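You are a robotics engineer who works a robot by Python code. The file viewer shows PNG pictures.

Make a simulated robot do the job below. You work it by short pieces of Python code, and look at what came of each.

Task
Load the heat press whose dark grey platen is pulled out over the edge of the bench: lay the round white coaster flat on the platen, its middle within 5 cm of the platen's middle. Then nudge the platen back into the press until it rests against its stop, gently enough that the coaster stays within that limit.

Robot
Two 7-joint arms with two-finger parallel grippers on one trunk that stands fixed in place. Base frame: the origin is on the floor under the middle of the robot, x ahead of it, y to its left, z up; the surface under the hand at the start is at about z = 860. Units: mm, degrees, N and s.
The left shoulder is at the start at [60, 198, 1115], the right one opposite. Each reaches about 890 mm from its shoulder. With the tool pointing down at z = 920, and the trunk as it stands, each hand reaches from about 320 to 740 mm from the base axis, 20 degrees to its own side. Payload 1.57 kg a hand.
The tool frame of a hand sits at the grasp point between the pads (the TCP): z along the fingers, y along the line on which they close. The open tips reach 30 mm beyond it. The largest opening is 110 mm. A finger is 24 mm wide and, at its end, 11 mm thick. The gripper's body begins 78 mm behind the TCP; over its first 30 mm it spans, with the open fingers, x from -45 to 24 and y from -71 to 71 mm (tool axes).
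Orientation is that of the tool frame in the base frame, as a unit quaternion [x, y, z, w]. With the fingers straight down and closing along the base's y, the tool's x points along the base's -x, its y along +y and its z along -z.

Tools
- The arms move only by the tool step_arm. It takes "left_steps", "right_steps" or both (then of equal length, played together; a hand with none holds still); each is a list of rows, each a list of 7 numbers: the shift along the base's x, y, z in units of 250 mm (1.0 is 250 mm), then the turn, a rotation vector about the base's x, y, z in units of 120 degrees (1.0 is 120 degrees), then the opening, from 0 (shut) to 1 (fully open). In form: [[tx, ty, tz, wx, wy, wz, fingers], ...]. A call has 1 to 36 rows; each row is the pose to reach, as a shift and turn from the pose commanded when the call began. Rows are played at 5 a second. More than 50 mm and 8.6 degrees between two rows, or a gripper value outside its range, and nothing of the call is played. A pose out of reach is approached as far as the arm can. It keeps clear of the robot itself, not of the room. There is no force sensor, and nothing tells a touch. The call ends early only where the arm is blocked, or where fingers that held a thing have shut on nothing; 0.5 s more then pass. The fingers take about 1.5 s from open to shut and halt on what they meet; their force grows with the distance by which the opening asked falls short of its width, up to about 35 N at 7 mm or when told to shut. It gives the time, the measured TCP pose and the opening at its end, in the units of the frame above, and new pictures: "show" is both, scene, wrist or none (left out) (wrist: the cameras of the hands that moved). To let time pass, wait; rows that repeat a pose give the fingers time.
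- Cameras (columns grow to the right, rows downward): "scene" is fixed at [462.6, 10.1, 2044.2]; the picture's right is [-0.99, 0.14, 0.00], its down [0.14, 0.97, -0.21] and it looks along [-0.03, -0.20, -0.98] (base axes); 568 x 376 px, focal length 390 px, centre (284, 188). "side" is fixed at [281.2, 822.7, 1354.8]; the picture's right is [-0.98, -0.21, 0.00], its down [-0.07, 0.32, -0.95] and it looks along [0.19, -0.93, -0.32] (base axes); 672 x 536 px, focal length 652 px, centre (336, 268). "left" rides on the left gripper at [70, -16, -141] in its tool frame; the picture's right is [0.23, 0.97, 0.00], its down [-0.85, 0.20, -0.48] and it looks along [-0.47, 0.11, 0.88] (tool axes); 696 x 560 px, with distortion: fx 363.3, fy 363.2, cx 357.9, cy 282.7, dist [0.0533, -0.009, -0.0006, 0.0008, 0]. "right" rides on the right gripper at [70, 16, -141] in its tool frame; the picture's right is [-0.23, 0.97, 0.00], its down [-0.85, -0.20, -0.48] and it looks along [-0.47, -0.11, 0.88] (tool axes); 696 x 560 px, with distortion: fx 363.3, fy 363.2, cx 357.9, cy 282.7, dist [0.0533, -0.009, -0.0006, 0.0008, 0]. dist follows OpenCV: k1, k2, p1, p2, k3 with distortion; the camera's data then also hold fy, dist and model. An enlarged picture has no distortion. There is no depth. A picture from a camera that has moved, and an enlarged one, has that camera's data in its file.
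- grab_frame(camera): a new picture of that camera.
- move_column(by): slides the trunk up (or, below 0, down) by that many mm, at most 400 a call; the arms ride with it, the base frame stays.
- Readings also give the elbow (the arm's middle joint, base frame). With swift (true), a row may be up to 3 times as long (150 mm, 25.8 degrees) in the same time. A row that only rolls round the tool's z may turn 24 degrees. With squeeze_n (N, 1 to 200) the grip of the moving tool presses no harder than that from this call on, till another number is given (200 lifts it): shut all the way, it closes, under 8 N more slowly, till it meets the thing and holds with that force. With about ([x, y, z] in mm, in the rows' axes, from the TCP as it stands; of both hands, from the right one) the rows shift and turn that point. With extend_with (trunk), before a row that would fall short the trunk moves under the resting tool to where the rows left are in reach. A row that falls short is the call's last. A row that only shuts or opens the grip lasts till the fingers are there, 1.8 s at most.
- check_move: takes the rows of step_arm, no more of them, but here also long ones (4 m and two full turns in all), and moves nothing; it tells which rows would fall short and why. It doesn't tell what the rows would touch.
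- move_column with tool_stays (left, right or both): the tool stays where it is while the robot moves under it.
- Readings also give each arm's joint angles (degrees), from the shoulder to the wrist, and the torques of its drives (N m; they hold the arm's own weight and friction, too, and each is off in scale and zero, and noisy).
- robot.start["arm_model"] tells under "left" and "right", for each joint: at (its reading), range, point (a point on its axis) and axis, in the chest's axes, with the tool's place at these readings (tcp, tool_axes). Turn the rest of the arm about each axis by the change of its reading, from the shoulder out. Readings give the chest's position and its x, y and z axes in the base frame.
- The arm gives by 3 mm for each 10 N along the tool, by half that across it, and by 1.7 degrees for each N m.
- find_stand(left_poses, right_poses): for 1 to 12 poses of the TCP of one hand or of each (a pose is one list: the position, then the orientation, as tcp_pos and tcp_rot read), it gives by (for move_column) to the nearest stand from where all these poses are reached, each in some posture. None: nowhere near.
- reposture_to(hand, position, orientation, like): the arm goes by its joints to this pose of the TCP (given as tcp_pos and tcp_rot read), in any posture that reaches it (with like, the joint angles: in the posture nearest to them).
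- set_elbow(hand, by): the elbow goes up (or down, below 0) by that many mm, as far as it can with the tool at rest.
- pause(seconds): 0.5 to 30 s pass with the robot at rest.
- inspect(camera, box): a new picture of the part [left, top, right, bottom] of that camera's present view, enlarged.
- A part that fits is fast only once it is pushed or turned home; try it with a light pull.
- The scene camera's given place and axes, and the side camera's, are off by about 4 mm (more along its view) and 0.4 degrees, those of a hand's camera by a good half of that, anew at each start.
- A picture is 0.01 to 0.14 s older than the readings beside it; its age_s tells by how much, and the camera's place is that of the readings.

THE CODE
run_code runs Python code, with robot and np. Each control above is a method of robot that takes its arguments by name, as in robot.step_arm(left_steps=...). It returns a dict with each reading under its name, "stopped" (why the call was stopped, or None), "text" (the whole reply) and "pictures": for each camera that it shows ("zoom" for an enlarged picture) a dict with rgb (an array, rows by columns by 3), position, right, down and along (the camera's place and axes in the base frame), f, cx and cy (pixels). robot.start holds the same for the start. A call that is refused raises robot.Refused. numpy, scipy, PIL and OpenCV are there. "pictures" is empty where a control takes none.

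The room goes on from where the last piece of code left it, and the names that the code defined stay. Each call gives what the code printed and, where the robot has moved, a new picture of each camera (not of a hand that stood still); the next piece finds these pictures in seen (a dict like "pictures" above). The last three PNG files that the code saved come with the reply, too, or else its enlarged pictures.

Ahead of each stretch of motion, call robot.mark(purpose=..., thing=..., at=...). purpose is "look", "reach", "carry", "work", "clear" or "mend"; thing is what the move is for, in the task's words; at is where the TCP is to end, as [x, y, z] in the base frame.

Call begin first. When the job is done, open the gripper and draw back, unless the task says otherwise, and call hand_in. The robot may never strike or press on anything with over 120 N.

Request:
begin()

```text
The code runs in /workdir/runs/start0.
time_s: 0.0
left_tcp_pos: [462.2, 19.5, 1144.3]
left_tcp_rot: [-0.001, 1.0, 0.0, 0.0]
left_finger_gap: 110.1
left_joint angles: [-57.1, 24.9, -31.9, 87.0, -5.1, 80.6, 27.9]
left_joint torques: [-5.28, -10.09, 0.76, -6.53, -0.04, 0.03, -0.01]
left_elbow: [161.0, 175.9, 1408.2]
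right_tcp_pos: [326.3, -328.8, 1145.0]
right_tcp_rot: [0.002, 1.0, -0.001, -0.001]
right_finger_gap: 110.0
right_joint angles: [71.3, -32.9, 43.2, 116.3, 4.8, 78.2, -31.5]
right_joint torques: [-0.74, -3.59, -0.78, -9.39, 0.01, 0.0, 0.01]
right_elbow: [36.5, -155.0, 1423.3]
trunk travel left (down, up): [-563.0, 27.0]
chest position: [1.3, -0.9, 1115.4]
chest axes: [[1.0, 0.0, -0.001], [0.0, 1.0, 0.0005], [0.001, -0.0005, 1.0]]
at 0 s; pictures: scene, right, left, side
```

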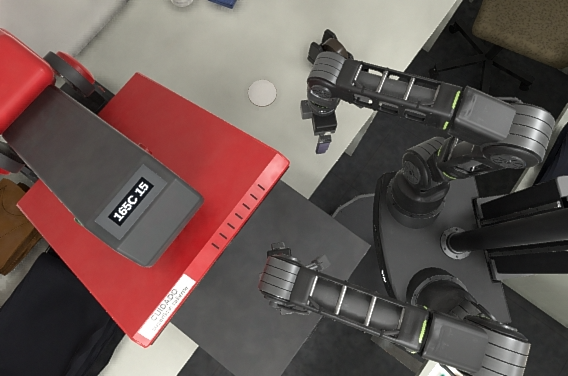

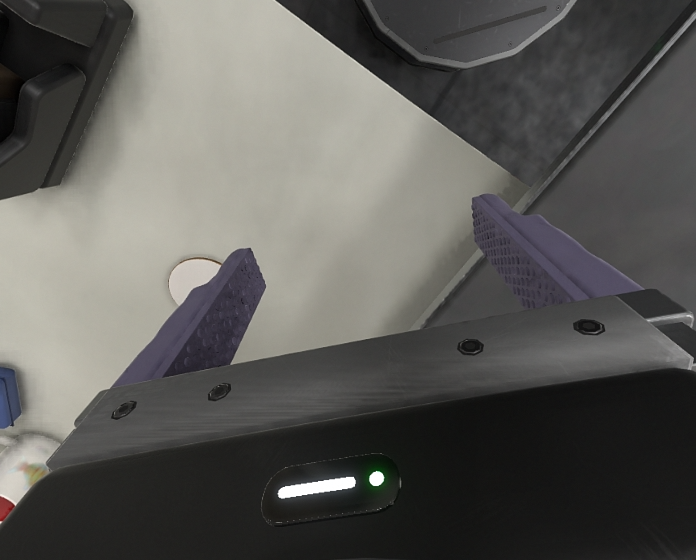

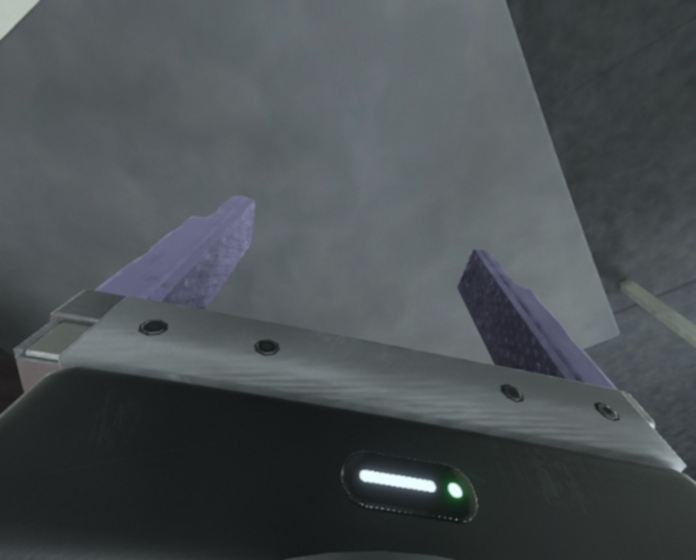

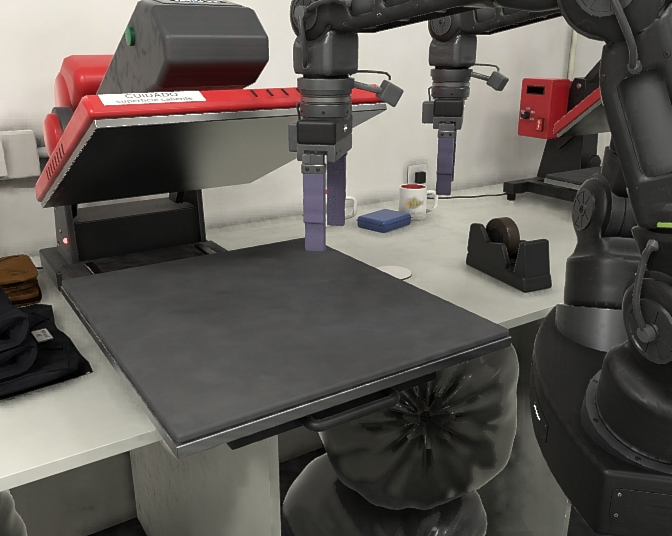

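```python
import numpy as np, cv2
from PIL import Image
print(robot.start.keys())
for k,v in robot.start['pictures'].items():
    print(k,{a:(b if a!='rgb' else b.shape) for a,b in v.items()})
print(robot.start['arm_model'])
def zoom(cam,box,name):
    r=robot.inspect(camera=cam,box=box)
    p=r['pictures']['zoom']
    Image.fromarray(p['rgb']).save(name)
    print({a:(b if a!='rgb' else b.shape) for a,b in p.items()})
    return p
z1=zoom('scene',[222,60,302,120],'a.png')
z2=zoom('side',[350,240,450,310],'b.png')
z3=zoom('side',[150,300,540,500],'c.png')
```

```text
dict_keys(['stopped', 'text', 'time_s', 'left_tcp_pos', 'left_tcp_rot', 'left_finger_gap', 'left_joint angles', 'left_joint torques', 'left_elbow', 'right_tcp_pos', 'right_tcp_rot', 'right_finger_gap', 'right_joint angles', 'right_joint torques', 'right_elbow', 'trunk travel left (down, up)', 'chest position', 'chest axes', 'pictures', 'arm_model'])
scene {'position': array([ 462.6,   10.1, 2044.2]), 'right': array([-0.9895,  0.1448,  0.    ]), 'down': array([ 0.1417,  0.968 , -0.207 ]), 'along': array([-0.03  , -0.2049, -0.9783]), 'f': 390.3, 'cx': 284.0, 'cy': 188.0, 'age_s': 0.051, 'rgb': (376, 568, 3)}
right {'position': array([ 255.9, -311.9, 1285.9]), 'right': array([ 2.265e-01,  9.740e-01, -6.000e-04]), 'down': array([ 0.8559, -0.1988,  0.4775]), 'along': array([ 0.465 , -0.1088, -0.8786]), 'f': 363.3, 'cx': 357.9, 'cy': 282.7, 'fy': 363.2, 'dist': array([ 0.0533, -0.009 , -0.0006,  0.0008,  0.    ]), 'model': 'radial', 'age_s': 0.027, 'rgb': (560, 696, 3)}
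left {'position': array([ 392.1,    3.6, 1285.8]), 'right': array([-2.251e-01,  9.743e-01, -1.000e-04]), 'down': array([0.8551, 0.1976, 0.4793]), 'along': array([ 0.467 ,  0.1079, -0.8776]), 'f': 363.3, 'cx': 357.9, 'cy': 282.7, 'fy': 363.2, 'dist': array([ 0.0533, -0.009 , -0.0006,  0.0008,  0.    ]), 'model': 'radial', 'age_s': 0.032, 'rgb': (560, 696, 3)}
side {'position': array([ 281.2,  822.7, 1354.8]), 'right': array([-0.9786, -0.2057,  0.    ]), 'down': array([-0.0666,  0.3168, -0.9462]), 'along': array([ 0.1946, -0.9259, -0.3237]), 'f': 652.3, 'cx': 336.0, 'cy': 268.0, 'age_s': 0.026, 'rgb': (536, 672, 3)}
{'left': {'at': [-57.08, 24.92, -31.87, 87.04, -5.08, 80.59, 27.87], 'range': [[-129.0, 129.0], [-84.0, 118.0], [-147.0, 147.0], [2.0, 147.0], [-164.0, 164.0], [-81.0, 81.0], [-172.0, 172.0]], 'point': [[59.0, 143.9, -150.3], [58.9, 198.9, 0.2], [79.9, 197.0, 90.2], [160.2, 175.9, 292.4], [260.3, 126.6, 310.6], [459.1, 21.6, 273.9], [459.3, 21.5, 203.9]], 'axis': [[-0.001, 0.3433, 0.9392], [0.8397, 0.5104, -0.1857], [-0.228, 0.0208, -0.9735], [0.4528, 0.8874, -0.087], [-0.8726, 0.461, 0.1611], [0.4672, 0.8842, 0.0004], [-0.0023, 0.0008, 1.0]], 'slides': [False, False, False, False, False, False, False], 'tcp': [459.7, 21.4, 30.9], 'tool_axes': [[-1.0, -0.0002, -0.0023], [-0.0002, 1.0, -0.0007], [0.0023, -0.0008, -1.0]]}, 'right': {'at': [71.29, -32.89, 43.22, 116.3, 4.83, 78.17, -31.5], 'range': [[-129.0, 129.0], [-84.0, 118.0], [-147.0, 147.0], [2.0, 147.0], [-164.0, 164.0], [-81.0, 81.0], [-172.0, 172.0]], 'point': [[59.0, -143.0, -150.2], [58.9, -197.9, 0.4], [42.7, -179.8, 89.5], [35.4, -154.7, 306.6], [132.7, -210.8, 319.9], [322.9, -327.3, 273.5], [323.0, -327.3, 203.5]], 'axis': [[0.001, 0.3425, -0.9395], [0.947, 0.3014, 0.1108], [-0.1752, 0.1956, 0.9649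], [0.5058, 0.8587, -0.0822], [0.8349, -0.5113, -0.2039], [0.5223, 0.8528, 0.0002], [0.001, -0.0004, -1.0]], 'slides': [False, False, False, False, False, False, False], 'tcp': [323.1, -327.4, 30.5], 'tool_axes': [[-1.0, -0.0002, -0.001], [-0.0002, 1.0, -0.0004], [0.001, -0.0004, -1.0]]}}
{'position': array([ 462.6,   10.1, 2044.2]), 'right': array([-0.9895,  0.1448,  0.    ]), 'down': array([ 0.1417,  0.968 , -0.207 ]), 'along': array([-0.03  , -0.2049, -0.9783]), 'f': 2445.9, 'cx': 421.9, 'cy': 802.1, 'age_s': 0.051, 'rgb': (376, 568, 3)}
{'position': array([ 281.2,  822.7, 1354.8]), 'right': array([-0.9786, -0.2057,  0.    ]), 'down': array([-0.0666,  0.3168, -0.9462]), 'along': array([ 0.1946, -0.9259, -0.3237]), 'f': 4383.7, 'cx': -94.1, 'cy': 221.0, 'age_s': 0.026, 'rgb': (536, 672, 3)}
{'position': array([ 281.2,  822.7, 1354.8]), 'right': array([-0.9786, -0.2057,  0.    ]), 'down': array([-0.0666,  0.3168, -0.9462]), 'along': array([ 0.1946, -0.9259, -0.3237]), 'f': 1124.0, 'cx': 320.5, 'cy': 74.2, 'age_s': 0.026, 'rgb': (536, 672, 3)}
at 0 s; pictures: a.png, b.png, c.png
```

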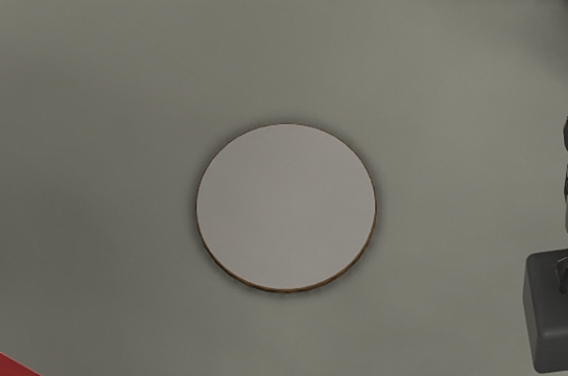

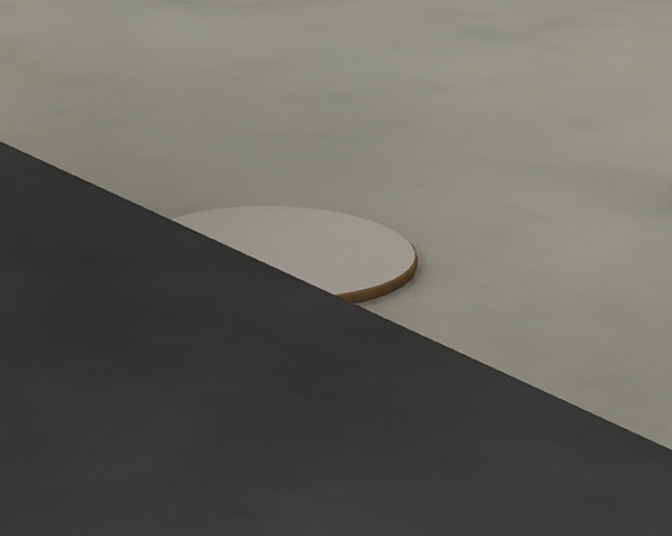

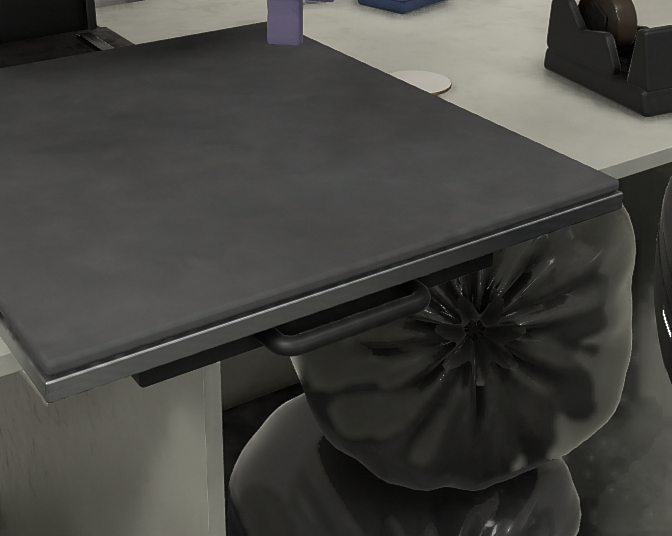

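```python
P0=robot.start['pictures']
def ray(p,u,v):
    if 'dist' in p and p.get('model'):
        K=np.array([[p['f'],0,p['cx']],[0,p['fy'],p['cy']],[0,0,1]])
        x,y=cv2.undistortPoints(np.array([[[u,v]]],float),K,np.array(p['dist']))[0,0]
    else:
        x=(u-p['cx'])/p['f'];y=(v-p['cy'])/p['f']
    d=x*np.array(p['right'])+y*np.array(p['down'])+np.array(p['along'])
    return np.array(p['position'],float),d/np.linalg.norm(d)
def atz(p,u,v,z):
    o,d=ray(p,u,v);return o+d*(z-o[2])/d[2]
def tri(*obs):
    A=np.zeros((3,3));b=np.zeros(3);R=[]
    for p,u,v in obs:
        o,d=ray(p,u,v);M=np.eye(3)-np.outer(d,d);A+=M;b+=M@o;R.append((o,M))
    x=np.linalg.solve(A,b)
    return x.round(1),[round(float(np.linalg.norm(M@(x-o))),1) for o,M in R]
def proj(p,X):
    q=np.array(X,float)-p['position']
    z=q@p['along'];x=q@p['right']/z;y=q@p['down']/z
    if 'dist' in p and p.get('model'):
        k1,k2,p1,p2,k3=p['dist'];r2=x*x+y*y;s=1+k1*r2+k2*r2*r2
        x,y=x*s+2*p1*x*y+p2*(r2+2*x*x),y*s+p1*(r2+2*y*y)+2*p2*x*y
    return np.array([x*p['f']+p['cx'],y*p['f']+p['cy']])
print(tri((z1,286,206),(z2,285,252)))
z4=zoom('right',[150,235,270,325],'a.png')
z5=zoom('scene',[160,160,400,376],'b.png')
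z6=zoom('side',[20,180,260,340],'c.png')
```

```text
(array([ 446.2, -559. ,  869.3]), [4.3, 4.3])
{'position': array([ 255.9, -311.9, 1285.9]), 'right': array([ 2.265e-01,  9.740e-01, -6.000e-04]), 'down': array([ 0.8559, -0.1988,  0.4775]), 'along': array([ 0.465 , -0.1088, -0.8786]), 'f': 2155.7, 'cx': 1215.8, 'cy': 296.6, 'age_s': 0.027, 'rgb': (562, 696, 3)}
{'position': array([ 462.6,   10.1, 2044.2]), 'right': array([-0.9895,  0.1448,  0.    ]), 'down': array([ 0.1417,  0.968 , -0.207 ]), 'along': array([-0.03  , -0.2049, -0.9783]), 'f': 679.4, 'cx': 291.0, 'cy': 48.7, 'age_s': 0.051, 'rgb': (376, 568, 3)}
{'position': array([ 281.2,  822.7, 1354.8]), 'right': array([-0.9786, -0.2057,  0.    ]), 'down': array([-0.0666,  0.3168, -0.9462]), 'along': array([ 0.1946, -0.9259, -0.3237]), 'f': 1826.5, 'cx': 884.8, 'cy': 290.4, 'age_s': 0.026, 'rgb': (536, 672, 3)}
at 0 s; pictures: a.png, b.png, c.png
```

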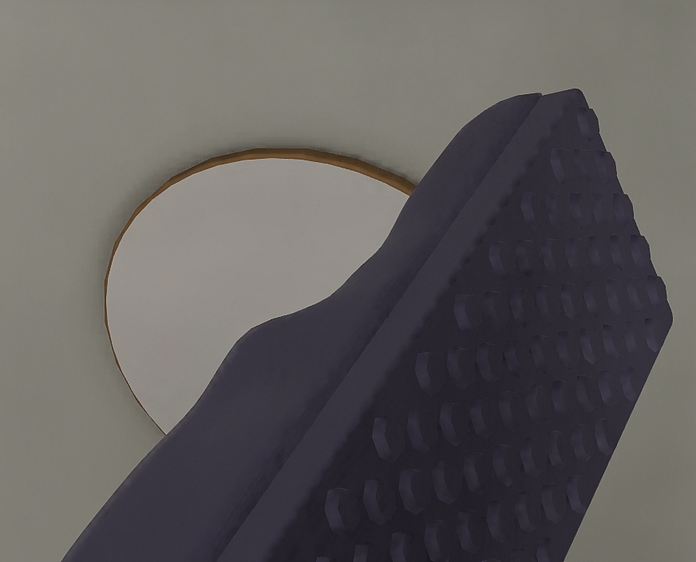

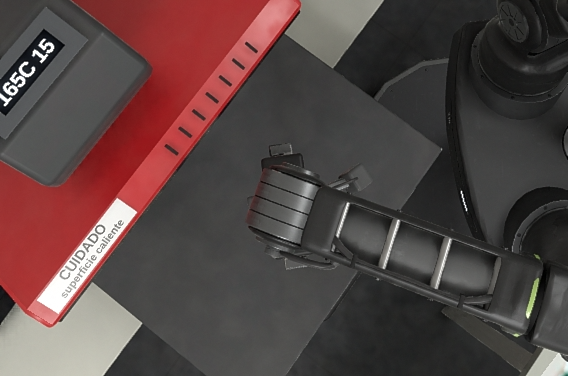

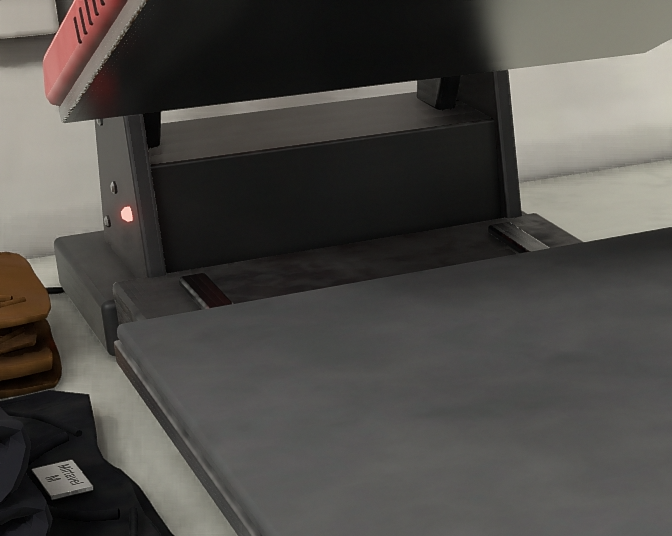

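```python
print('FR',tri((z3,618,183),(z5,441,149)))
print('FL',tri((z3,47,371),(P0['left'],618,335)))
for z in (960,970,980,990):
    print(z,'FR',atz(z3,618,183,z).round(),atz(z5,441,149,z).round(),'FL',atz(z3,47,371,z).round(),atz(P0['left'],618,335,z).round(),'BL',atz(z6,120,325,z).round())
print('head R corner',tri((P0['scene'],289,162),(P0['side'],385,103)))
print('head L corner',tri((P0['scene'],146,346),(P0['side'],89,113)))
print('tape',atz(P0['side'],525,291,860),atz(P0['side'],551,286,860),atz(P0['side'],466,264,860))
print('tape r',atz(P0['right'],60,186,860),atz(P0['right'],132,8,860))
print('bench edge',atz(P0['right'],277,0,860),atz(P0['right'],528,186,860),atz(P0['scene'],311,196,860),atz(P0['scene'],460,3,860))
z7=zoom('side',[40,0,420,230],'a.png')
z8=zoom('scene',[230,0,400,170],'b.png')
z9=zoom('right',[400,0,696,330],'c.png')
```

```text
FR (array([220.9, -21.5, 985. ]), [2.7, 2.7])
FL (array([551.9, 308. , 982.7]), [1.1, 1.1])
960 FR [214. -80. 960.] [218. -22. 960.] FL [567. 277. 960.] [565. 331. 960.] BL [ 978. -141.  960.]
970 FR [216. -57. 970.] [220. -22. 970.] FL [560. 291. 970.] [560. 321. 970.] BL [ 961. -116.  970.]
980 FR [217. -34. 980.] [223. -22. 980.] FL [552. 305. 980.] [554. 311. 980.] BL [943. -92. 980.]
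990 FR [219. -12. 990.] [225. -21. 990.] FL [545. 319. 990.] [549. 301. 990.] BL [925. -68. 990.]
head R corner (array([ 420.4, -204.7, 1269.9]), [0.4, 0.4])
head L corner (array([ 733.1,  107.2, 1278.6]), [1.5, 1.5])
tape [ 154.6924003  -527.47817045  860.        ] [  97.61829661 -570.50428021  860.        ] [ 281.1665464 -685.2717595  860.       ]
tape r [ 283.29685381 -665.89088964  860.        ] [ 154.2160545  -502.14440517  860.        ]
bench edge [ 176.66203455 -370.22055068  860.        ] [ 402.29158673 -145.51501601  860.        ] [ 347.4432236  -200.86755157  860.        ] [-268.44472292 -795.03030783  860.        ]
{'position': array([ 281.2,  822.7, 1354.8]), 'right': array([-0.9786, -0.2057,  0.    ]), 'down': array([-0.0666,  0.3168, -0.9462]), 'along': array([ 0.1946, -0.9259, -0.3237]), 'f': 1153.6, 'cx': 523.5, 'cy': 473.9, 'age_s': 0.026, 'rgb': (536, 672, 3)}
{'position': array([ 462.6,   10.1, 2044.2]), 'right': array([-0.9895,  0.1448,  0.    ]), 'down': array([ 0.1417,  0.968 , -0.207 ]), 'along': array([-0.03  , -0.2049, -0.9783]), 'f': 863.3, 'cx': 215.4, 'cy': 415.8, 'age_s': 0.051, 'rgb': (376, 568, 3)}
{'position': array([ 255.9, -311.9, 1285.9]), 'right': array([ 2.265e-01,  9.740e-01, -6.000e-04]), 'down': array([ 0.8559, -0.1988,  0.4775]), 'along': array([ 0.465 , -0.1088, -0.8786]), 'f': 634.2, 'cx': 93.5, 'cy': 479.4, 'age_s': 0.027, 'rgb': (562, 696, 3)}
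at 0 s; pictures: a.png, b.png, c.png
```

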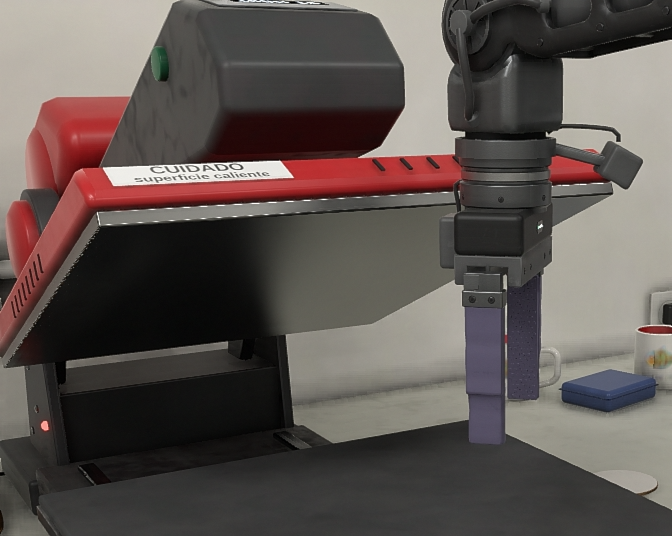

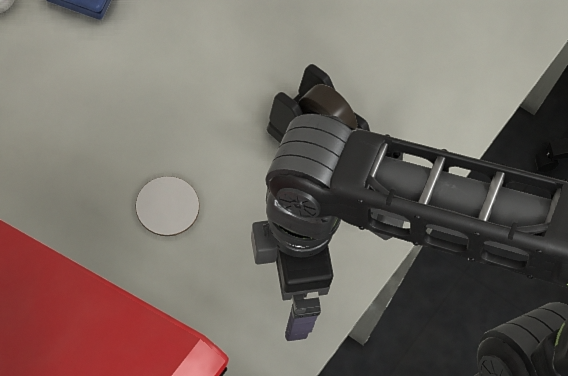

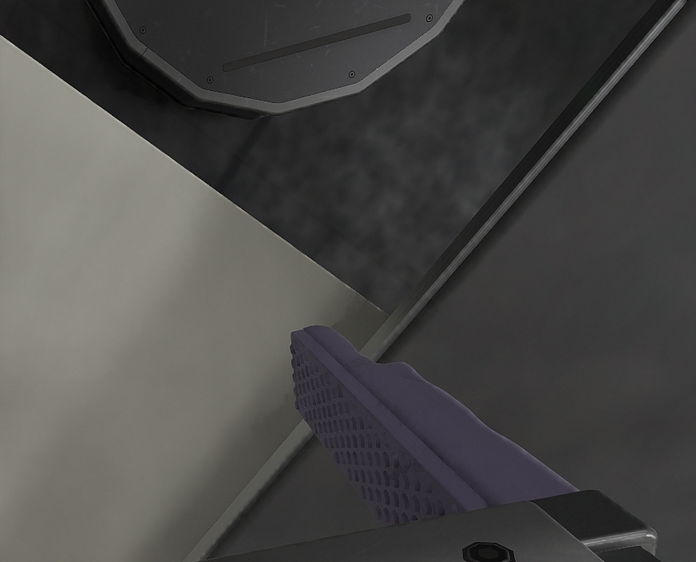

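```python
za=zoom('side',[280,190,370,262],'a.png')
zb=zoom('side',[280,370,430,450],'b.png')
zc=zoom('right',[440,170,600,300],'c.png')
```

```text
{'position': array([ 281.2,  822.7, 1354.8]), 'right': array([-0.9786, -0.2057,  0.    ]), 'down': array([-0.0666,  0.3168, -0.9462]), 'along': array([ 0.1946, -0.9259, -0.3237]), 'f': 4856.3, 'cx': 417.9, 'cy': 580.7, 'age_s': 0.026, 'rgb': (536, 672, 3)}
{'position': array([ 281.2,  822.7, 1354.8]), 'right': array([-0.9786, -0.2057,  0.    ]), 'down': array([-0.0666,  0.3168, -0.9462]), 'along': array([ 0.1946, -0.9259, -0.3237]), 'f': 2922.5, 'cx': 250.9, 'cy': -368.2, 'age_s': 0.026, 'rgb': (536, 672, 3)}
{'position': array([ 255.9, -311.9, 1285.9]), 'right': array([ 2.265e-01,  9.740e-01, -6.000e-04]), 'down': array([ 0.8559, -0.1988,  0.4775]), 'along': array([ 0.465 , -0.1088, -0.8786]), 'f': 1582.4, 'cx': -344.8, 'cy': 486.6, 'age_s': 0.027, 'rgb': (562, 696, 3)}
at 0 s; pictures: a.png, b.png, c.png
```

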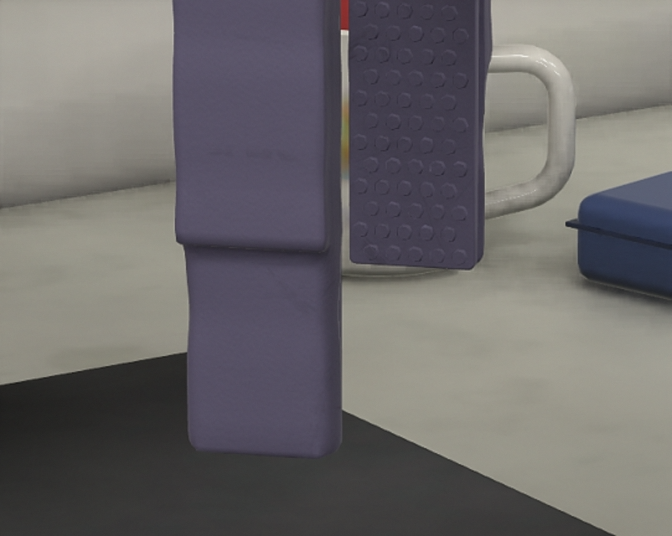

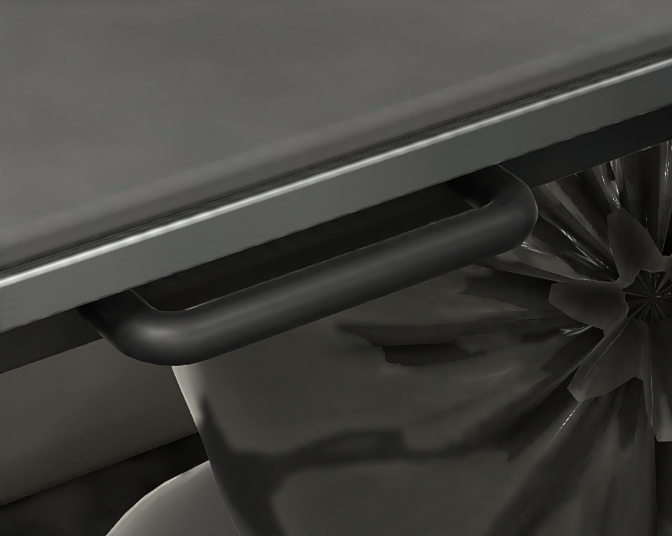

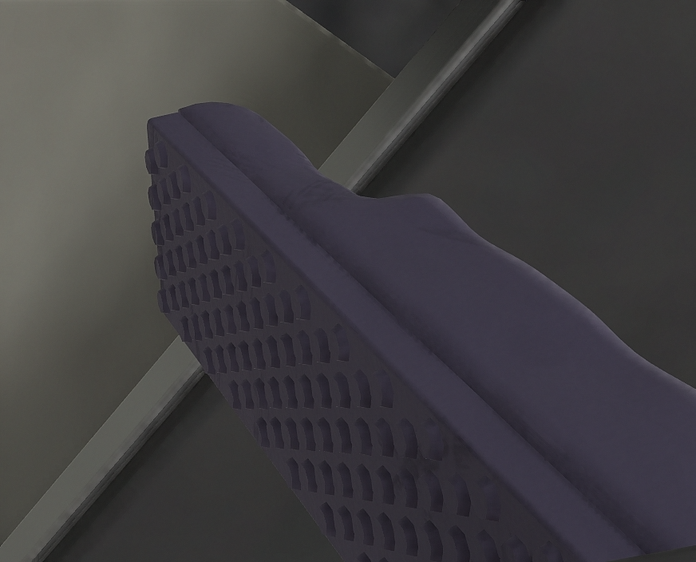

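```python
from scipy.optimize import least_squares
from scipy.spatial.transform import Rotation as Rot
D=np.array([1,-1,0])/2**.5; W=np.array([1,1,0])/2**.5; Z=np.array([0,0,1.])
def st(X): X=np.array(X,float); return np.array([X@D,X@W,X[2]]).round(1)
def xyz(s,t,z): return s*D+t*W+z*Z
def att(p,u,v,t):
    o,d=ray(p,u,v);return o+d*(t-o@W)/(d@W)
def ats(p,u,v,s):
    o,d=ray(p,u,v);return o+d*(s-o@D)/(d@D)
def circ(pts):
    pts=np.array(pts)[:,:2]
    r=least_squares(lambda c:np.linalg.norm(pts-c[:2],axis=1)-c[2],[*pts.mean(0),45])
    return r.x.round(1),np.abs(r.fun).max().round(2)
rs=[(286,124),(197,206),(376,206),(286,289),(222,148),(350,148),(222,264),(350,264)]
rd=[(172,219),(215,209),(265,206),(330,212),(390,229),(415,253),(400,276),(370,288),(337,295)]
rr=[(410,195),(350,169),(280,158),(220,166),(170,185),(130,225),(108,290),(118,360),(160,428)]
for z in (856,860,864,868,872):
    print(z,circ([atz(z1,*q,z) for q in rs]),circ([atz(z2,*q,z) for q in rd]),circ([atz(z4,*q,z) for q in rr]))
for n,X in dict(FR=(221,-21.5,985),FL=(552,308,983),BL=atz(z6,120,325,984),hR=(420,-205,1270),hL=(733,107,1278)).items(): print(n,st(X))
print('BR edges',st(atz(za,0,385,984)),st(atz(za,187,353,984)),st(atz(za,343,410,984)),st(atz(za,612,535,984)))
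print('scene edges',[st(atz(z5,*q,984)) for q in [(287,35),(441,149),(288,374),(350,282),(95,285),(205,373)]])
print('left edges',[st(atz(P0['left'],*q,984)) for q in [(505,0),(618,335),(590,346),(0,38),(38,0)]])
print('right edges',[st(atz(z9,*q,984)) for q in [(693,10),(380,362),(215,562)]])
print('lip L',st(att(z7,98,226,590)),'lip R',st(att(z7,612,195,158)),'back L',st(att(z7,5,366,590)),'back R',st(att(z7,372,324,158)))
print('column',st(att(z6,148,276,520)),st(atz(z6,148,276,940)),st(atz(z6,520,216,940)),st(atz(z6,148,276,920)),st(atz(z6,520,216,920)))
for z in (920,930,940,950): print('rails',z,st(atz(z6,192,276,z)),st(atz(z6,500,225,z)))
for z in (930,940,945,950): print('handle',z,st(atz(zb,175,338,z)),st(atz(zb,500,225,z)),st(atz(zb,105,300,z)),st(atz(zb,478,175,z)))
print('front face',st(ats(zb,336,160,168)),st(ats(zb,336,178,168)),st(ats(zb,336,217,168)))
```

```text
856 (array([ 450.2, -564.9,   46.8]), np.float64(0.53)) (array([ 450.1, -599.2,   47.9]), np.float64(0.51)) (array([ 449.1, -568.9,   47.3]), np.float64(0.33))
860 (array([ 450.2, -563. ,   46.6]), np.float64(0.53)) (array([ 448.7, -587.7,   47.5]), np.float64(0.51)) (array([ 447.3, -566.5,   46.9]), np.float64(0.33))
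864 (array([ 450.3, -561. ,   46.5]), np.float64(0.53)) (array([ 447.4, -576.3,   47.2]), np.float64(0.5)) (array([ 445.5, -564.1,   46.4]), np.float64(0.32))
868 (array([ 450.3, -559.1,   46.3]), np.float64(0.53)) (array([ 446. , -564.9,   46.8]), np.float64(0.5)) (array([ 443.7, -561.7,   46. ]), np.float64(0.32))
872 (array([ 450.4, -557.2,   46.1]), np.float64(0.52)) (array([ 444.7, -553.5,   46.4]), np.float64(0.49)) (array([ 441.9, -559.3,   45.6]), np.float64(0.32))
FR [171.5 141.1 985. ]
FL [172.5 608.1 983. ]
BL [719.9 603.5 984. ]
hR [ 441.9  152.  1270. ]
hL [ 442.6  594.  1278. ]
BR edges [721.1 193.4 984. ] [720.2 136.  984. ] [651.6 128.9 984. ] [527.6 130.1 984. ]
scene edges [array([472.5, 140.1, 984. ]), array([173.2, 142.9, 984. ]), array([169.9, 543.1, 984. ]), array([171.8, 386.3, 984. ]), array([473.2, 616. , 984. ]), array([267.1, 613.8, 984. ])]
left edges [array([170.7, 293. , 984. ]), array([173.3, 607.9, 984. ]), array([200.1, 607.8, 984. ]), array([466.2, 135.7, 984. ]), array([426.8, 135.8, 984. ])]
right edges [array([243.3, 134.4, 984. ]), array([410.5, 131.9, 984. ]), array([550., 136., 984.])]
lip L [ 431.4  590.  1261.6] lip R [ 431.   158.  1260.1] back L [ 905.6  590.  1069.8] back R [ 918.8  158.  1064.2]
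column [1080.7  520.   898.7] [948.3 543.6 940. ] [944.5 261.2 940. ] [1012.5  532.1  920. ] [1008.5  236.1  920. ]
rails 920 [994.4 504.4 920. ] [993.1 260.  920. ]
rails 930 [962.7 510.8 930. ] [961.4 271.9 930. ]
rails 940 [931.1 517.1 940. ] [929.8 283.9 940. ]
rails 950 [899.4 523.5 950. ] [898.1 295.9 950. ]
handle 930 [187.  432.5 930. ] [186.  325.4 930. ] [213.  438.5 930. ] [211.9 313.5 930. ]
handle 940 [173.6 440.7 940. ] [172.6 336.2 940. ] [199.  446.6 940. ] [197.9 324.5 940. ]
handle 945 [166.9 444.8 945. ] [165.9 341.5 945. ] [192.  450.6 945. ] [190.9 330.  945. ]
handle 950 [160.2 448.9 950. ] [159.2 346.9 950. ] [185.  454.6 950. ] [183.9 335.5 950. ]
front face [168.  394.7 980.1] [168.  394.6 974.8] [168.  394.5 963.3]
at 0 s; pictures: none, as the robot has not moved
```

```python
zd=zoom('side',[30,230,140,310],'a.png')
ze=zoom('side',[160,205,260,285],'b.png')
zf=zoom('scene',[280,270,380,376],'c.png')
```

```text
{'position': array([ 281.2,  822.7, 1354.8]), 'right': array([-0.9786, -0.2057,  0.    ]), 'down': array([-0.0666,  0.3168, -0.9462]), 'along': array([ 0.1946, -0.9259, -0.3237]), 'f': 3985.2, 'cx': 1869.4, 'cy': 255.8, 'age_s': 0.026, 'rgb': (536, 672, 3)}
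{'position': array([ 281.2,  822.7, 1354.8]), 'right': array([-0.9786, -0.2057,  0.    ]), 'down': array([-0.0666,  0.3168, -0.9462]), 'along': array([ 0.1946, -0.9259, -0.3237]), 'f': 4370.7, 'cx': 1180.2, 'cy': 422.1, 'age_s': 0.026, 'rgb': (536, 672, 3)}
{'position': array([ 462.6,   10.1, 2044.2]), 'right': array([-0.9895,  0.1448,  0.    ]), 'down': array([ 0.1417,  0.968 , -0.207 ]), 'along': array([-0.03  , -0.2049, -0.9783]), 'f': 1384.5, 'cx': 120.8, 'cy': -290.9, 'age_s': 0.051, 'rgb': (376, 568, 3)}
at 0 s; pictures: a.png, b.png, c.png
```

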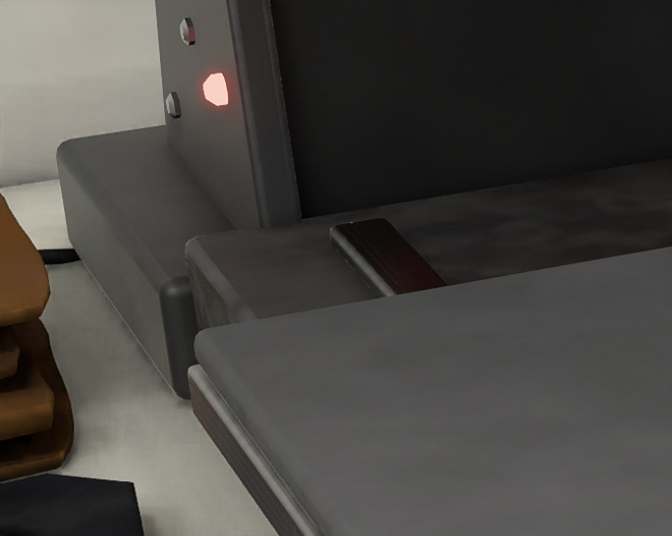

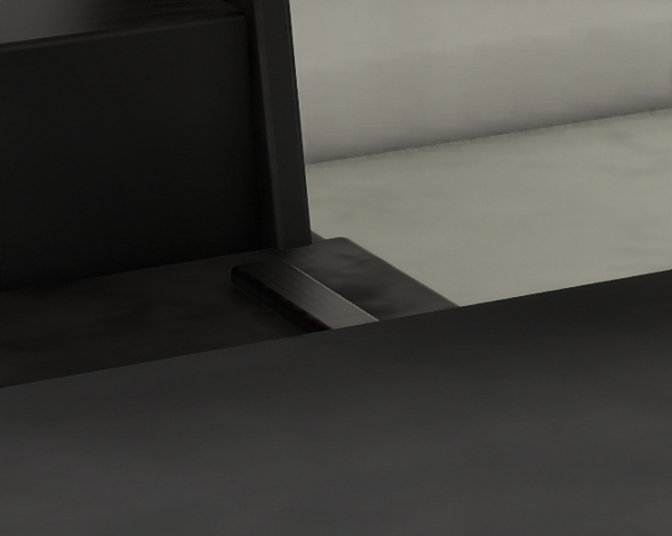

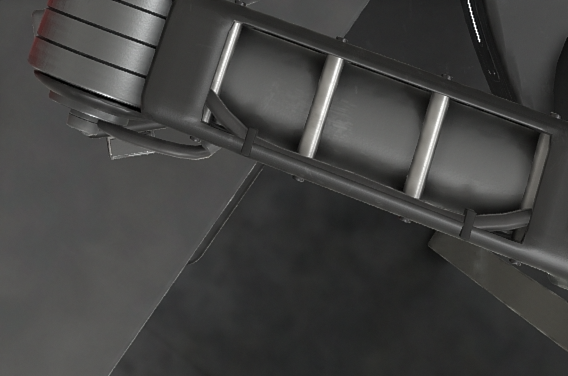

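```python
for z in (930,945,955): print(z,st(atz(zf,235,210,z)),st(atz(zf,195,262,z)),st(atz(zf,208,250,z)),'edge',st(atz(zf,150,316,975)))
def Rtool(tilt,yaw=-45):
    # fingers lean toward heading yaw by tilt from straight down
    return Rot.from_euler('z',yaw,degrees=True)*Rot.from_euler('y',-tilt,degrees=True)*Rot.from_quat([0,1,0,0])
print(Rtool(22).as_matrix().round(2))
cmd={h:[np.array(robot.start[h+'_tcp_pos']),Rot.from_quat(robot.start[h+'_tcp_rot'])] for h in ('left','right')}
def row(h,p,R,g):
    p0,R0=cmd[h]
    return [*((np.array(p)-p0)/250),*((R*R0.inv()).as_rotvec(degrees=True)/120),float(g)]
TH=20
Rg=Rtool(TH)
corner=np.array([12,0,30.])
print('corner off',Rg.apply(corner))
pg=np.array([446,-562,862])-Rg.apply([9,0,30])
pp=xyz(440,372,985)-Rg.apply([9,0,30])
print(st(pg),st(pp))
way=[pg+[0,0,100],pg,pg+[0,0,60],xyz(480,-60,1040),xyz(360,80,1060),xyz(360,300,1060),pp]
r=robot.check_move(right_steps=[row('right',p,Rg,1) for p in way]);print(r['text'])
Rp=Rtool(40)
wl=[xyz(130,400,1100),xyz(120,372,990),xyz(300,372,990),xyz(480,372,990)]
r=robot.check_move(left_steps=[row('left',p,Rp,0) for p in wl]);print(r['text'])
r=robot.check_move(right_steps=[row('right',p,Rg,1) for p in way]+[row('right',p,Rp,0) for p in wl]);print(r['text'])
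```

```text
930 [157.2 406.7 930. ] [159.7 455.3 930. ] [156.8 442.4 930. ] edge [170.6 499.5 975. ]
945 [159.4 405.8 945. ] [161.8 453.7 945. ] [159. 441. 945.] edge [170.6 499.5 975. ]
955 [160.8 405.1 955. ] [163.3 452.6 955. ] [160.5 440.  955. ] edge [170.6 499.5 975. ]
[[-0.66  0.71  0.26]
 [ 0.66  0.71 -0.26]
 [-0.37  0.   -0.93]]
corner off [ -0.71821341   0.71821341 -32.29502034]
[711.  -82.  893.3] [ 438.2  372.  1016.3]
right hand would fall short: row 5, 6, 7 (row 5: joint 4 at its end (1 is at the shoulder); short by 150.0 mm and 0.0 degrees; no clear posture reaches the last pose from here; it does with the tool turned by [11.0, 11.0, 0.0] degrees about the base axes; with extend_with the robot looks for a place from which the rows are in reach)
left hand would fall short: row 2, 3 (row 2: joint 4 at its end (1 is at the shoulder); short by 72.0 mm and 0.0 degrees; another posture of the arm reaches the last pose; with extend_with the robot looks for a place from which the rows are in reach)
right hand would fall short: row 5, 6, 7, 8, 9, 10, 11 (row 5: joint 4 at its end (1 is at the shoulder); short by 150.0 mm and 0.0 degrees; no clear posture reaches the last pose from here; it does with the tool turned by [21.0, 21.0, 0.0] degrees about the base axes; with extend_with the robot looks for a place from which the rows are in reach)
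at 0 s; pictures: scene, side
```

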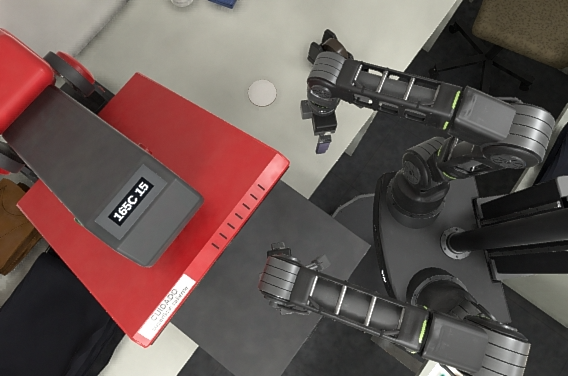

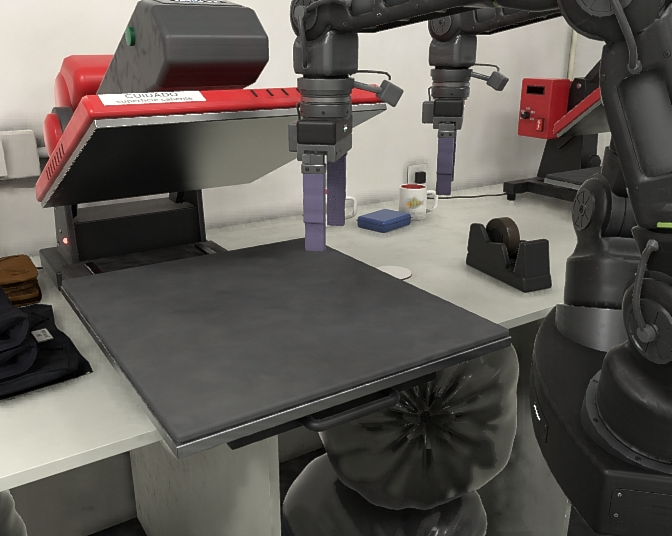

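```python
from scipy.interpolate import CubicSpline, PchipInterpolator
from scipy.spatial.transform import Slerp
grip={'left':1.0,'right':1.0}
def ease(n):
    u=np.arange(1,n+1)/n
    return (1-np.cos(np.pi*u))/2
def path(h,pts,R1,g1,n,rot_end=1.0,start=None):
    p0,R0=start or cmd[h]
    pts=np.array([p0,*pts],float)
    L=np.r_[0,np.cumsum(np.linalg.norm(np.diff(pts,axis=0),axis=1))];L/=L[-1]
    B=np.array([D,W,Z])
    sp=PchipInterpolator(L,pts@B.T)
    sl=Slerp([0,1],Rot.concatenate([R0,R1]))
    return [(sp(u)@B,sl(min(1,u/rot_end)),grip[h]+(g1-grip[h])*u) for u in np.clip(ease(n),0,1)]
def rows(h,poses): return [row(h,p,R,np.clip(g,0,1)) for p,R,g in poses]
log=[]
def play(show='none',**kw):
    hs={h:kw.pop(h) for h in ('left','right') if h in kw}
    r=robot.step_arm(**{h+'_steps':rows(h,P) for h,P in hs.items()},show=show,**kw)
    for h,P in hs.items():
        cmd[h]=[np.array(P[-1][0]),P[-1][1]];grip[h]=P[-1][2]
        print(h,'cmd',cmd[h][0].round(1),st(cmd[h][0]),'meas',st(r[h+'_tcp_pos']),'rot err',(Rot.from_quat(r[h+'_tcp_rot'])*cmd[h][1].inv()).as_rotvec(degrees=True).round(2))
    print('stopped',r['stopped']);print(r['text']);log.append(r)
    return r
def tcpE(s,t,z,th): return xyz(s,t,z)-Rtool(th).apply([-12,0,30])
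PL=path('left',[xyz(200,380,1105),tcpE(143,395,1015,20),tcpE(138,395,975,20)],Rtool(20),0,13)
for p,R,g in PL: print(st(p+R.apply([-12,0,30])),round(g,2))
print(robot.check_move(left_steps=rows('left',PL)+[row('left',tcpE(s,395,969,th),Rtool(th),0) for s,th in [(165,20),(250,25),(350,31),(420,36),(500,36)]])['text'])
PR=path('right',[pg+xyz(-45,0,120),pg+xyz(-8,0,50)],Rg,1,13,rot_end=.9)
PC=path('right',[pg+xyz(-10,0,50),xyz(540,-40,1025),xyz(435,65,1055),xyz(400,200,1055),xyz(415,340,1050),pp+[0,0,15]],Rg,1,21,start=(pg,Rg))
for p,R,g in PR+PC:
    w=p+R.apply([0,0,-243]);print(st(p),'wrist',st(w),round(np.linalg.norm(w-[60,-198,1115])),round(np.linalg.norm((w-xyz(431,150,0))[:2])))
print(robot.check_move(right_steps=rows('right',PR+[(pg,Rg,1)]+PC))['text'])
```

```text
[ 317.9  350.7 1113.8] 0.99
[ 307.5  355.1 1112. ] 0.94
[ 291.2  361.8 1108.2] 0.87
[ 270.3  369.7 1101.7] 0.78
[ 246.4  377.8 1092.2] 0.68
[ 221.3  384.7 1080.3] 0.56
[ 194.2  390.2 1065.7] 0.44
[ 166.6  394.8 1047.3] 0.32
[ 147.5  397.  1027.5] 0.22
[ 140.7  396.6 1008.7] 0.13
[138.5 395.8 991.2] 0.06
[137.9 395.2 979.2] 0.01
[138. 395. 975.] 0.0
every row is in reach
[ 468.3   -4.4 1143.8] wrist [ 467.    -4.3 1386.8] 404 158
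[ 482.9  -12.1 1139.9] wrist [ 477.7  -13.5 1382.9] 407 170
[ 505.3  -23.9 1132.5] wrist [ 493.9  -27.3 1375.2] 412 188
[ 533.3  -38.  1120.5] wrist [ 513.5  -43.6 1362.6] 417 210
[ 564.1  -52.6 1103.7] wrist [ 534.1  -59.9 1344.7] 422 234
[ 595.   -65.7 1082.4] wrist [ 553.9  -73.7 1321.8] 426 255
[ 623.9  -75.4 1058. ] wrist [ 571.4  -83.  1295.2] 429 272
[ 649.2  -80.8 1032.6] wrist [ 585.7  -86.9 1267.1] 431 283
[ 669.9  -82.  1008.2] wrist [ 596.8  -85.7 1240. ] 433 288
[685.1 -82.  983.3] wrist [ 604.1  -82.9 1212.4] 433 290
[695.2 -82.  961.8] wrist [ 612.1  -82.  1190.2] 436 294
[701.1 -82.  948. ] wrist [ 617.9  -82.  1176.3] 440 298
[703.  -82.  943.3] wrist [ 619.8  -82.  1171.6] 441 299
[710.7 -82.  897.7] wrist [ 627.6  -82.  1126. ] 446 304
[709.3 -82.  910.8] wrist [ 626.1  -82.  1139.1] 445 303
[705.2 -82.  930.7] wrist [ 622.1  -82.  1159. ] 442 301
[697.1 -81.8 950.2] wrist [ 614.   -81.8 1178.6] 436 295
[676.8 -78.8 969.5] wrist [ 593.7  -78.8 1197.9] 420 281
[641.5 -71.4 988.8] wrist [ 558.4  -71.4 1217.2] 391 255
[ 595.3  -59.4 1006.7] wrist [ 512.2  -59.4 1235. ] 353 225
[ 548.4  -43.6 1022.1] wrist [ 465.3  -43.6 1250.5] 318 197
[ 507.8  -20.4 1036.1] wrist [ 424.7  -20.4 1264.5] 295 171
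[ 467.3   17.1 1048.8] wrist [ 384.2   17.1 1277.1] 283 141
[ 437.    60.7 1054.9] wrist [ 353.9   60.7 1283.3] 288 118
[ 418.1  107.4 1055. ] wrist [ 335.   107.4 1283.3] 306 105
[ 404.2  158.4 1055. ] wrist [ 321.1  158.4 1283.3] 336 110
[ 400.   206.6 1055. ] wrist [ 316.9  206.6 1283.3] 373 127
[ 402.1  252.  1054.4] wrist [ 319.   252.  1282.8] 411 152
[ 406.3  292.5 1053.1] wrist [ 323.2  292.5 1281.4] 447 179
[ 411.6  324.3 1051.3] wrist [ 328.4  324.3 1279.6] 476 202
[ 417.6  346.8 1048.4] wrist [ 334.4  346.8 1276.8] 497 219
[ 428.   361.2 1039.9] wrist [ 344.8  361.2 1268.3] 510 228
[ 435.6  369.3 1033.4] wrist [ 352.5  369.3 1261.7] 518 233
[ 438.2  372.  1031.3] wrist [ 355.1  372.  1259.6] 521 235
right hand would fall short: row 29, 30, 31, 32, 33, 34, 35 (row 29: the arm would meet the other arm; short by 12.0 mm and 0.0 degrees; no clear posture reaches the last pose from here; it does with the tool turned by [11.0, 11.0, 0.0] degrees about the base axes; with extend_with the robot looks for a place from which the rows are in reach)
at 0 s; pictures: scene, side
```

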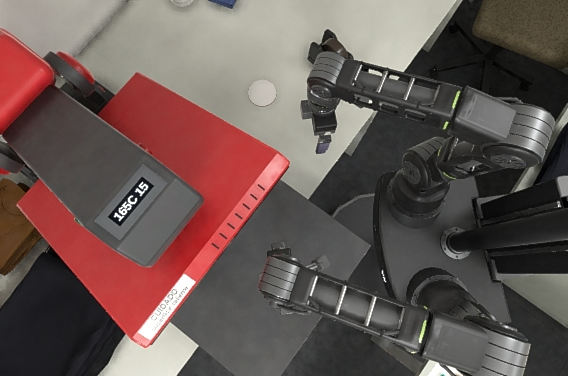

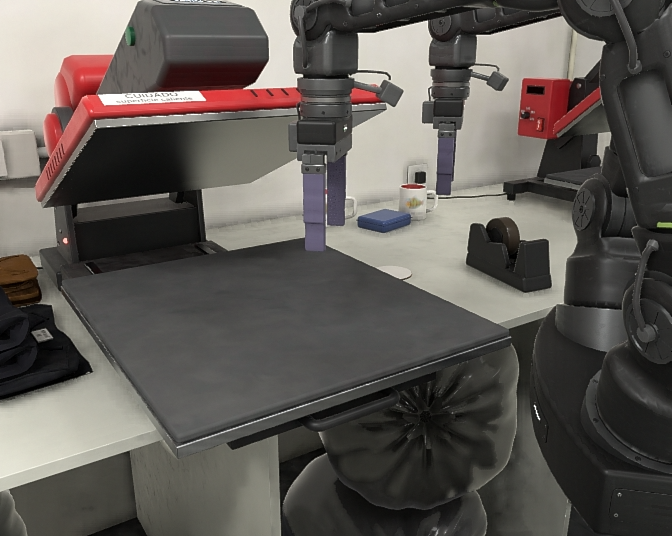

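```python
robot.mark(purpose='reach',thing="platen (its front edge, leaving the top free for the coaster)",at=PL[-1][0].round().tolist())
r=play(left=PL)
robot.mark(purpose='reach',thing='round white coaster',at=pg.round().tolist())
r=play(right=PR)
```

```text
left cmd [361.7 197.  999.1] [116.5 395.  999.1] meas [114.5 395.9 999.9] rot err [-0.12 -0.14 -0.  ]
stopped None
time_s: 3.1
left_tcp_pos: [360.9, 199.0, 999.9]
left_tcp_rot: [0.377, 0.91, -0.067, 0.162]
left_finger_gap: 0.0
left_joint angles: [-52.9, -24.3, -49.6, 143.4, -36.3, 44.2, -19.4]
left_joint torques: [-1.04, 2.36, 5.08, -4.94, 0.07, -0.24, 0.03]
left_elbow: [17.3, 395.2, 1352.2]
right_tcp_pos: [325.3, -326.6, 1144.6]
right_tcp_rot: [0.002, 1.0, -0.001, -0.001]
right_finger_gap: 110.0
right_joint angles: [71.3, -32.8, 43.3, 116.3, 4.8, 78.2, -31.5]
right_joint torques: [-1.02, -3.55, -0.87, -9.81, -0.05, -0.04, -0.02]
right_elbow: [36.5, -158.1, 1422.2]
left joints allow a turn about the tool's z of: [180.0, -220.0]
trunk travel left (down, up): [-563.0, 27.0]
chest position: [0.7, 1.3, 1115.4]
chest axes: [[1.0, 0.0, -0.0005], [0.0, 1.0, -0.0003], [0.0005, 0.0003, 1.0]]
right cmd [ 439.1 -555.1  943.3] [703.  -82.  943.3] meas [700.3 -83.4 942.8] rot err [-0.16 -0.12  0.2 ]
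stopped None
time_s: 6.9
left_tcp_pos: [359.4, 198.0, 999.3]
left_tcp_rot: [0.377, 0.91, -0.066, 0.161]
left_finger_gap: 0.0
left_joint angles: [-52.8, -24.3, -49.5, 143.3, -36.3, 44.4, -19.3]
left_joint torques: [-1.77, 2.79, 4.73, -4.66, 0.08, -0.31, -0.01]
left_elbow: [18.6, 395.3, 1353.8]
right_tcp_pos: [436.2, -554.2, 942.8]
right_tcp_rot: [0.375, 0.91, -0.067, 0.162]
right_finger_gap: 110.0
right_joint angles: [84.3, 18.4, 52.1, 108.0, -55.4, 38.3, 42.7]
right_joint torques: [-1.26, -14.76, 5.44, -7.03, -0.15, -0.33, -0.03]
right_elbow: [99.9, -404.5, 1345.5]
right joints allow a turn about the tool's z of: [140.0, -220.0]
trunk travel left (down, up): [-563.0, 27.0]
chest position: [0.3, -0.7, 1114.1]
chest axes: [[1.0, 0.0, -0.0007], [0.0, 1.0, 0.0004], [0.0007, -0.0004, 1.0]]
at 7 s; pictures: scene, right, left, side
```

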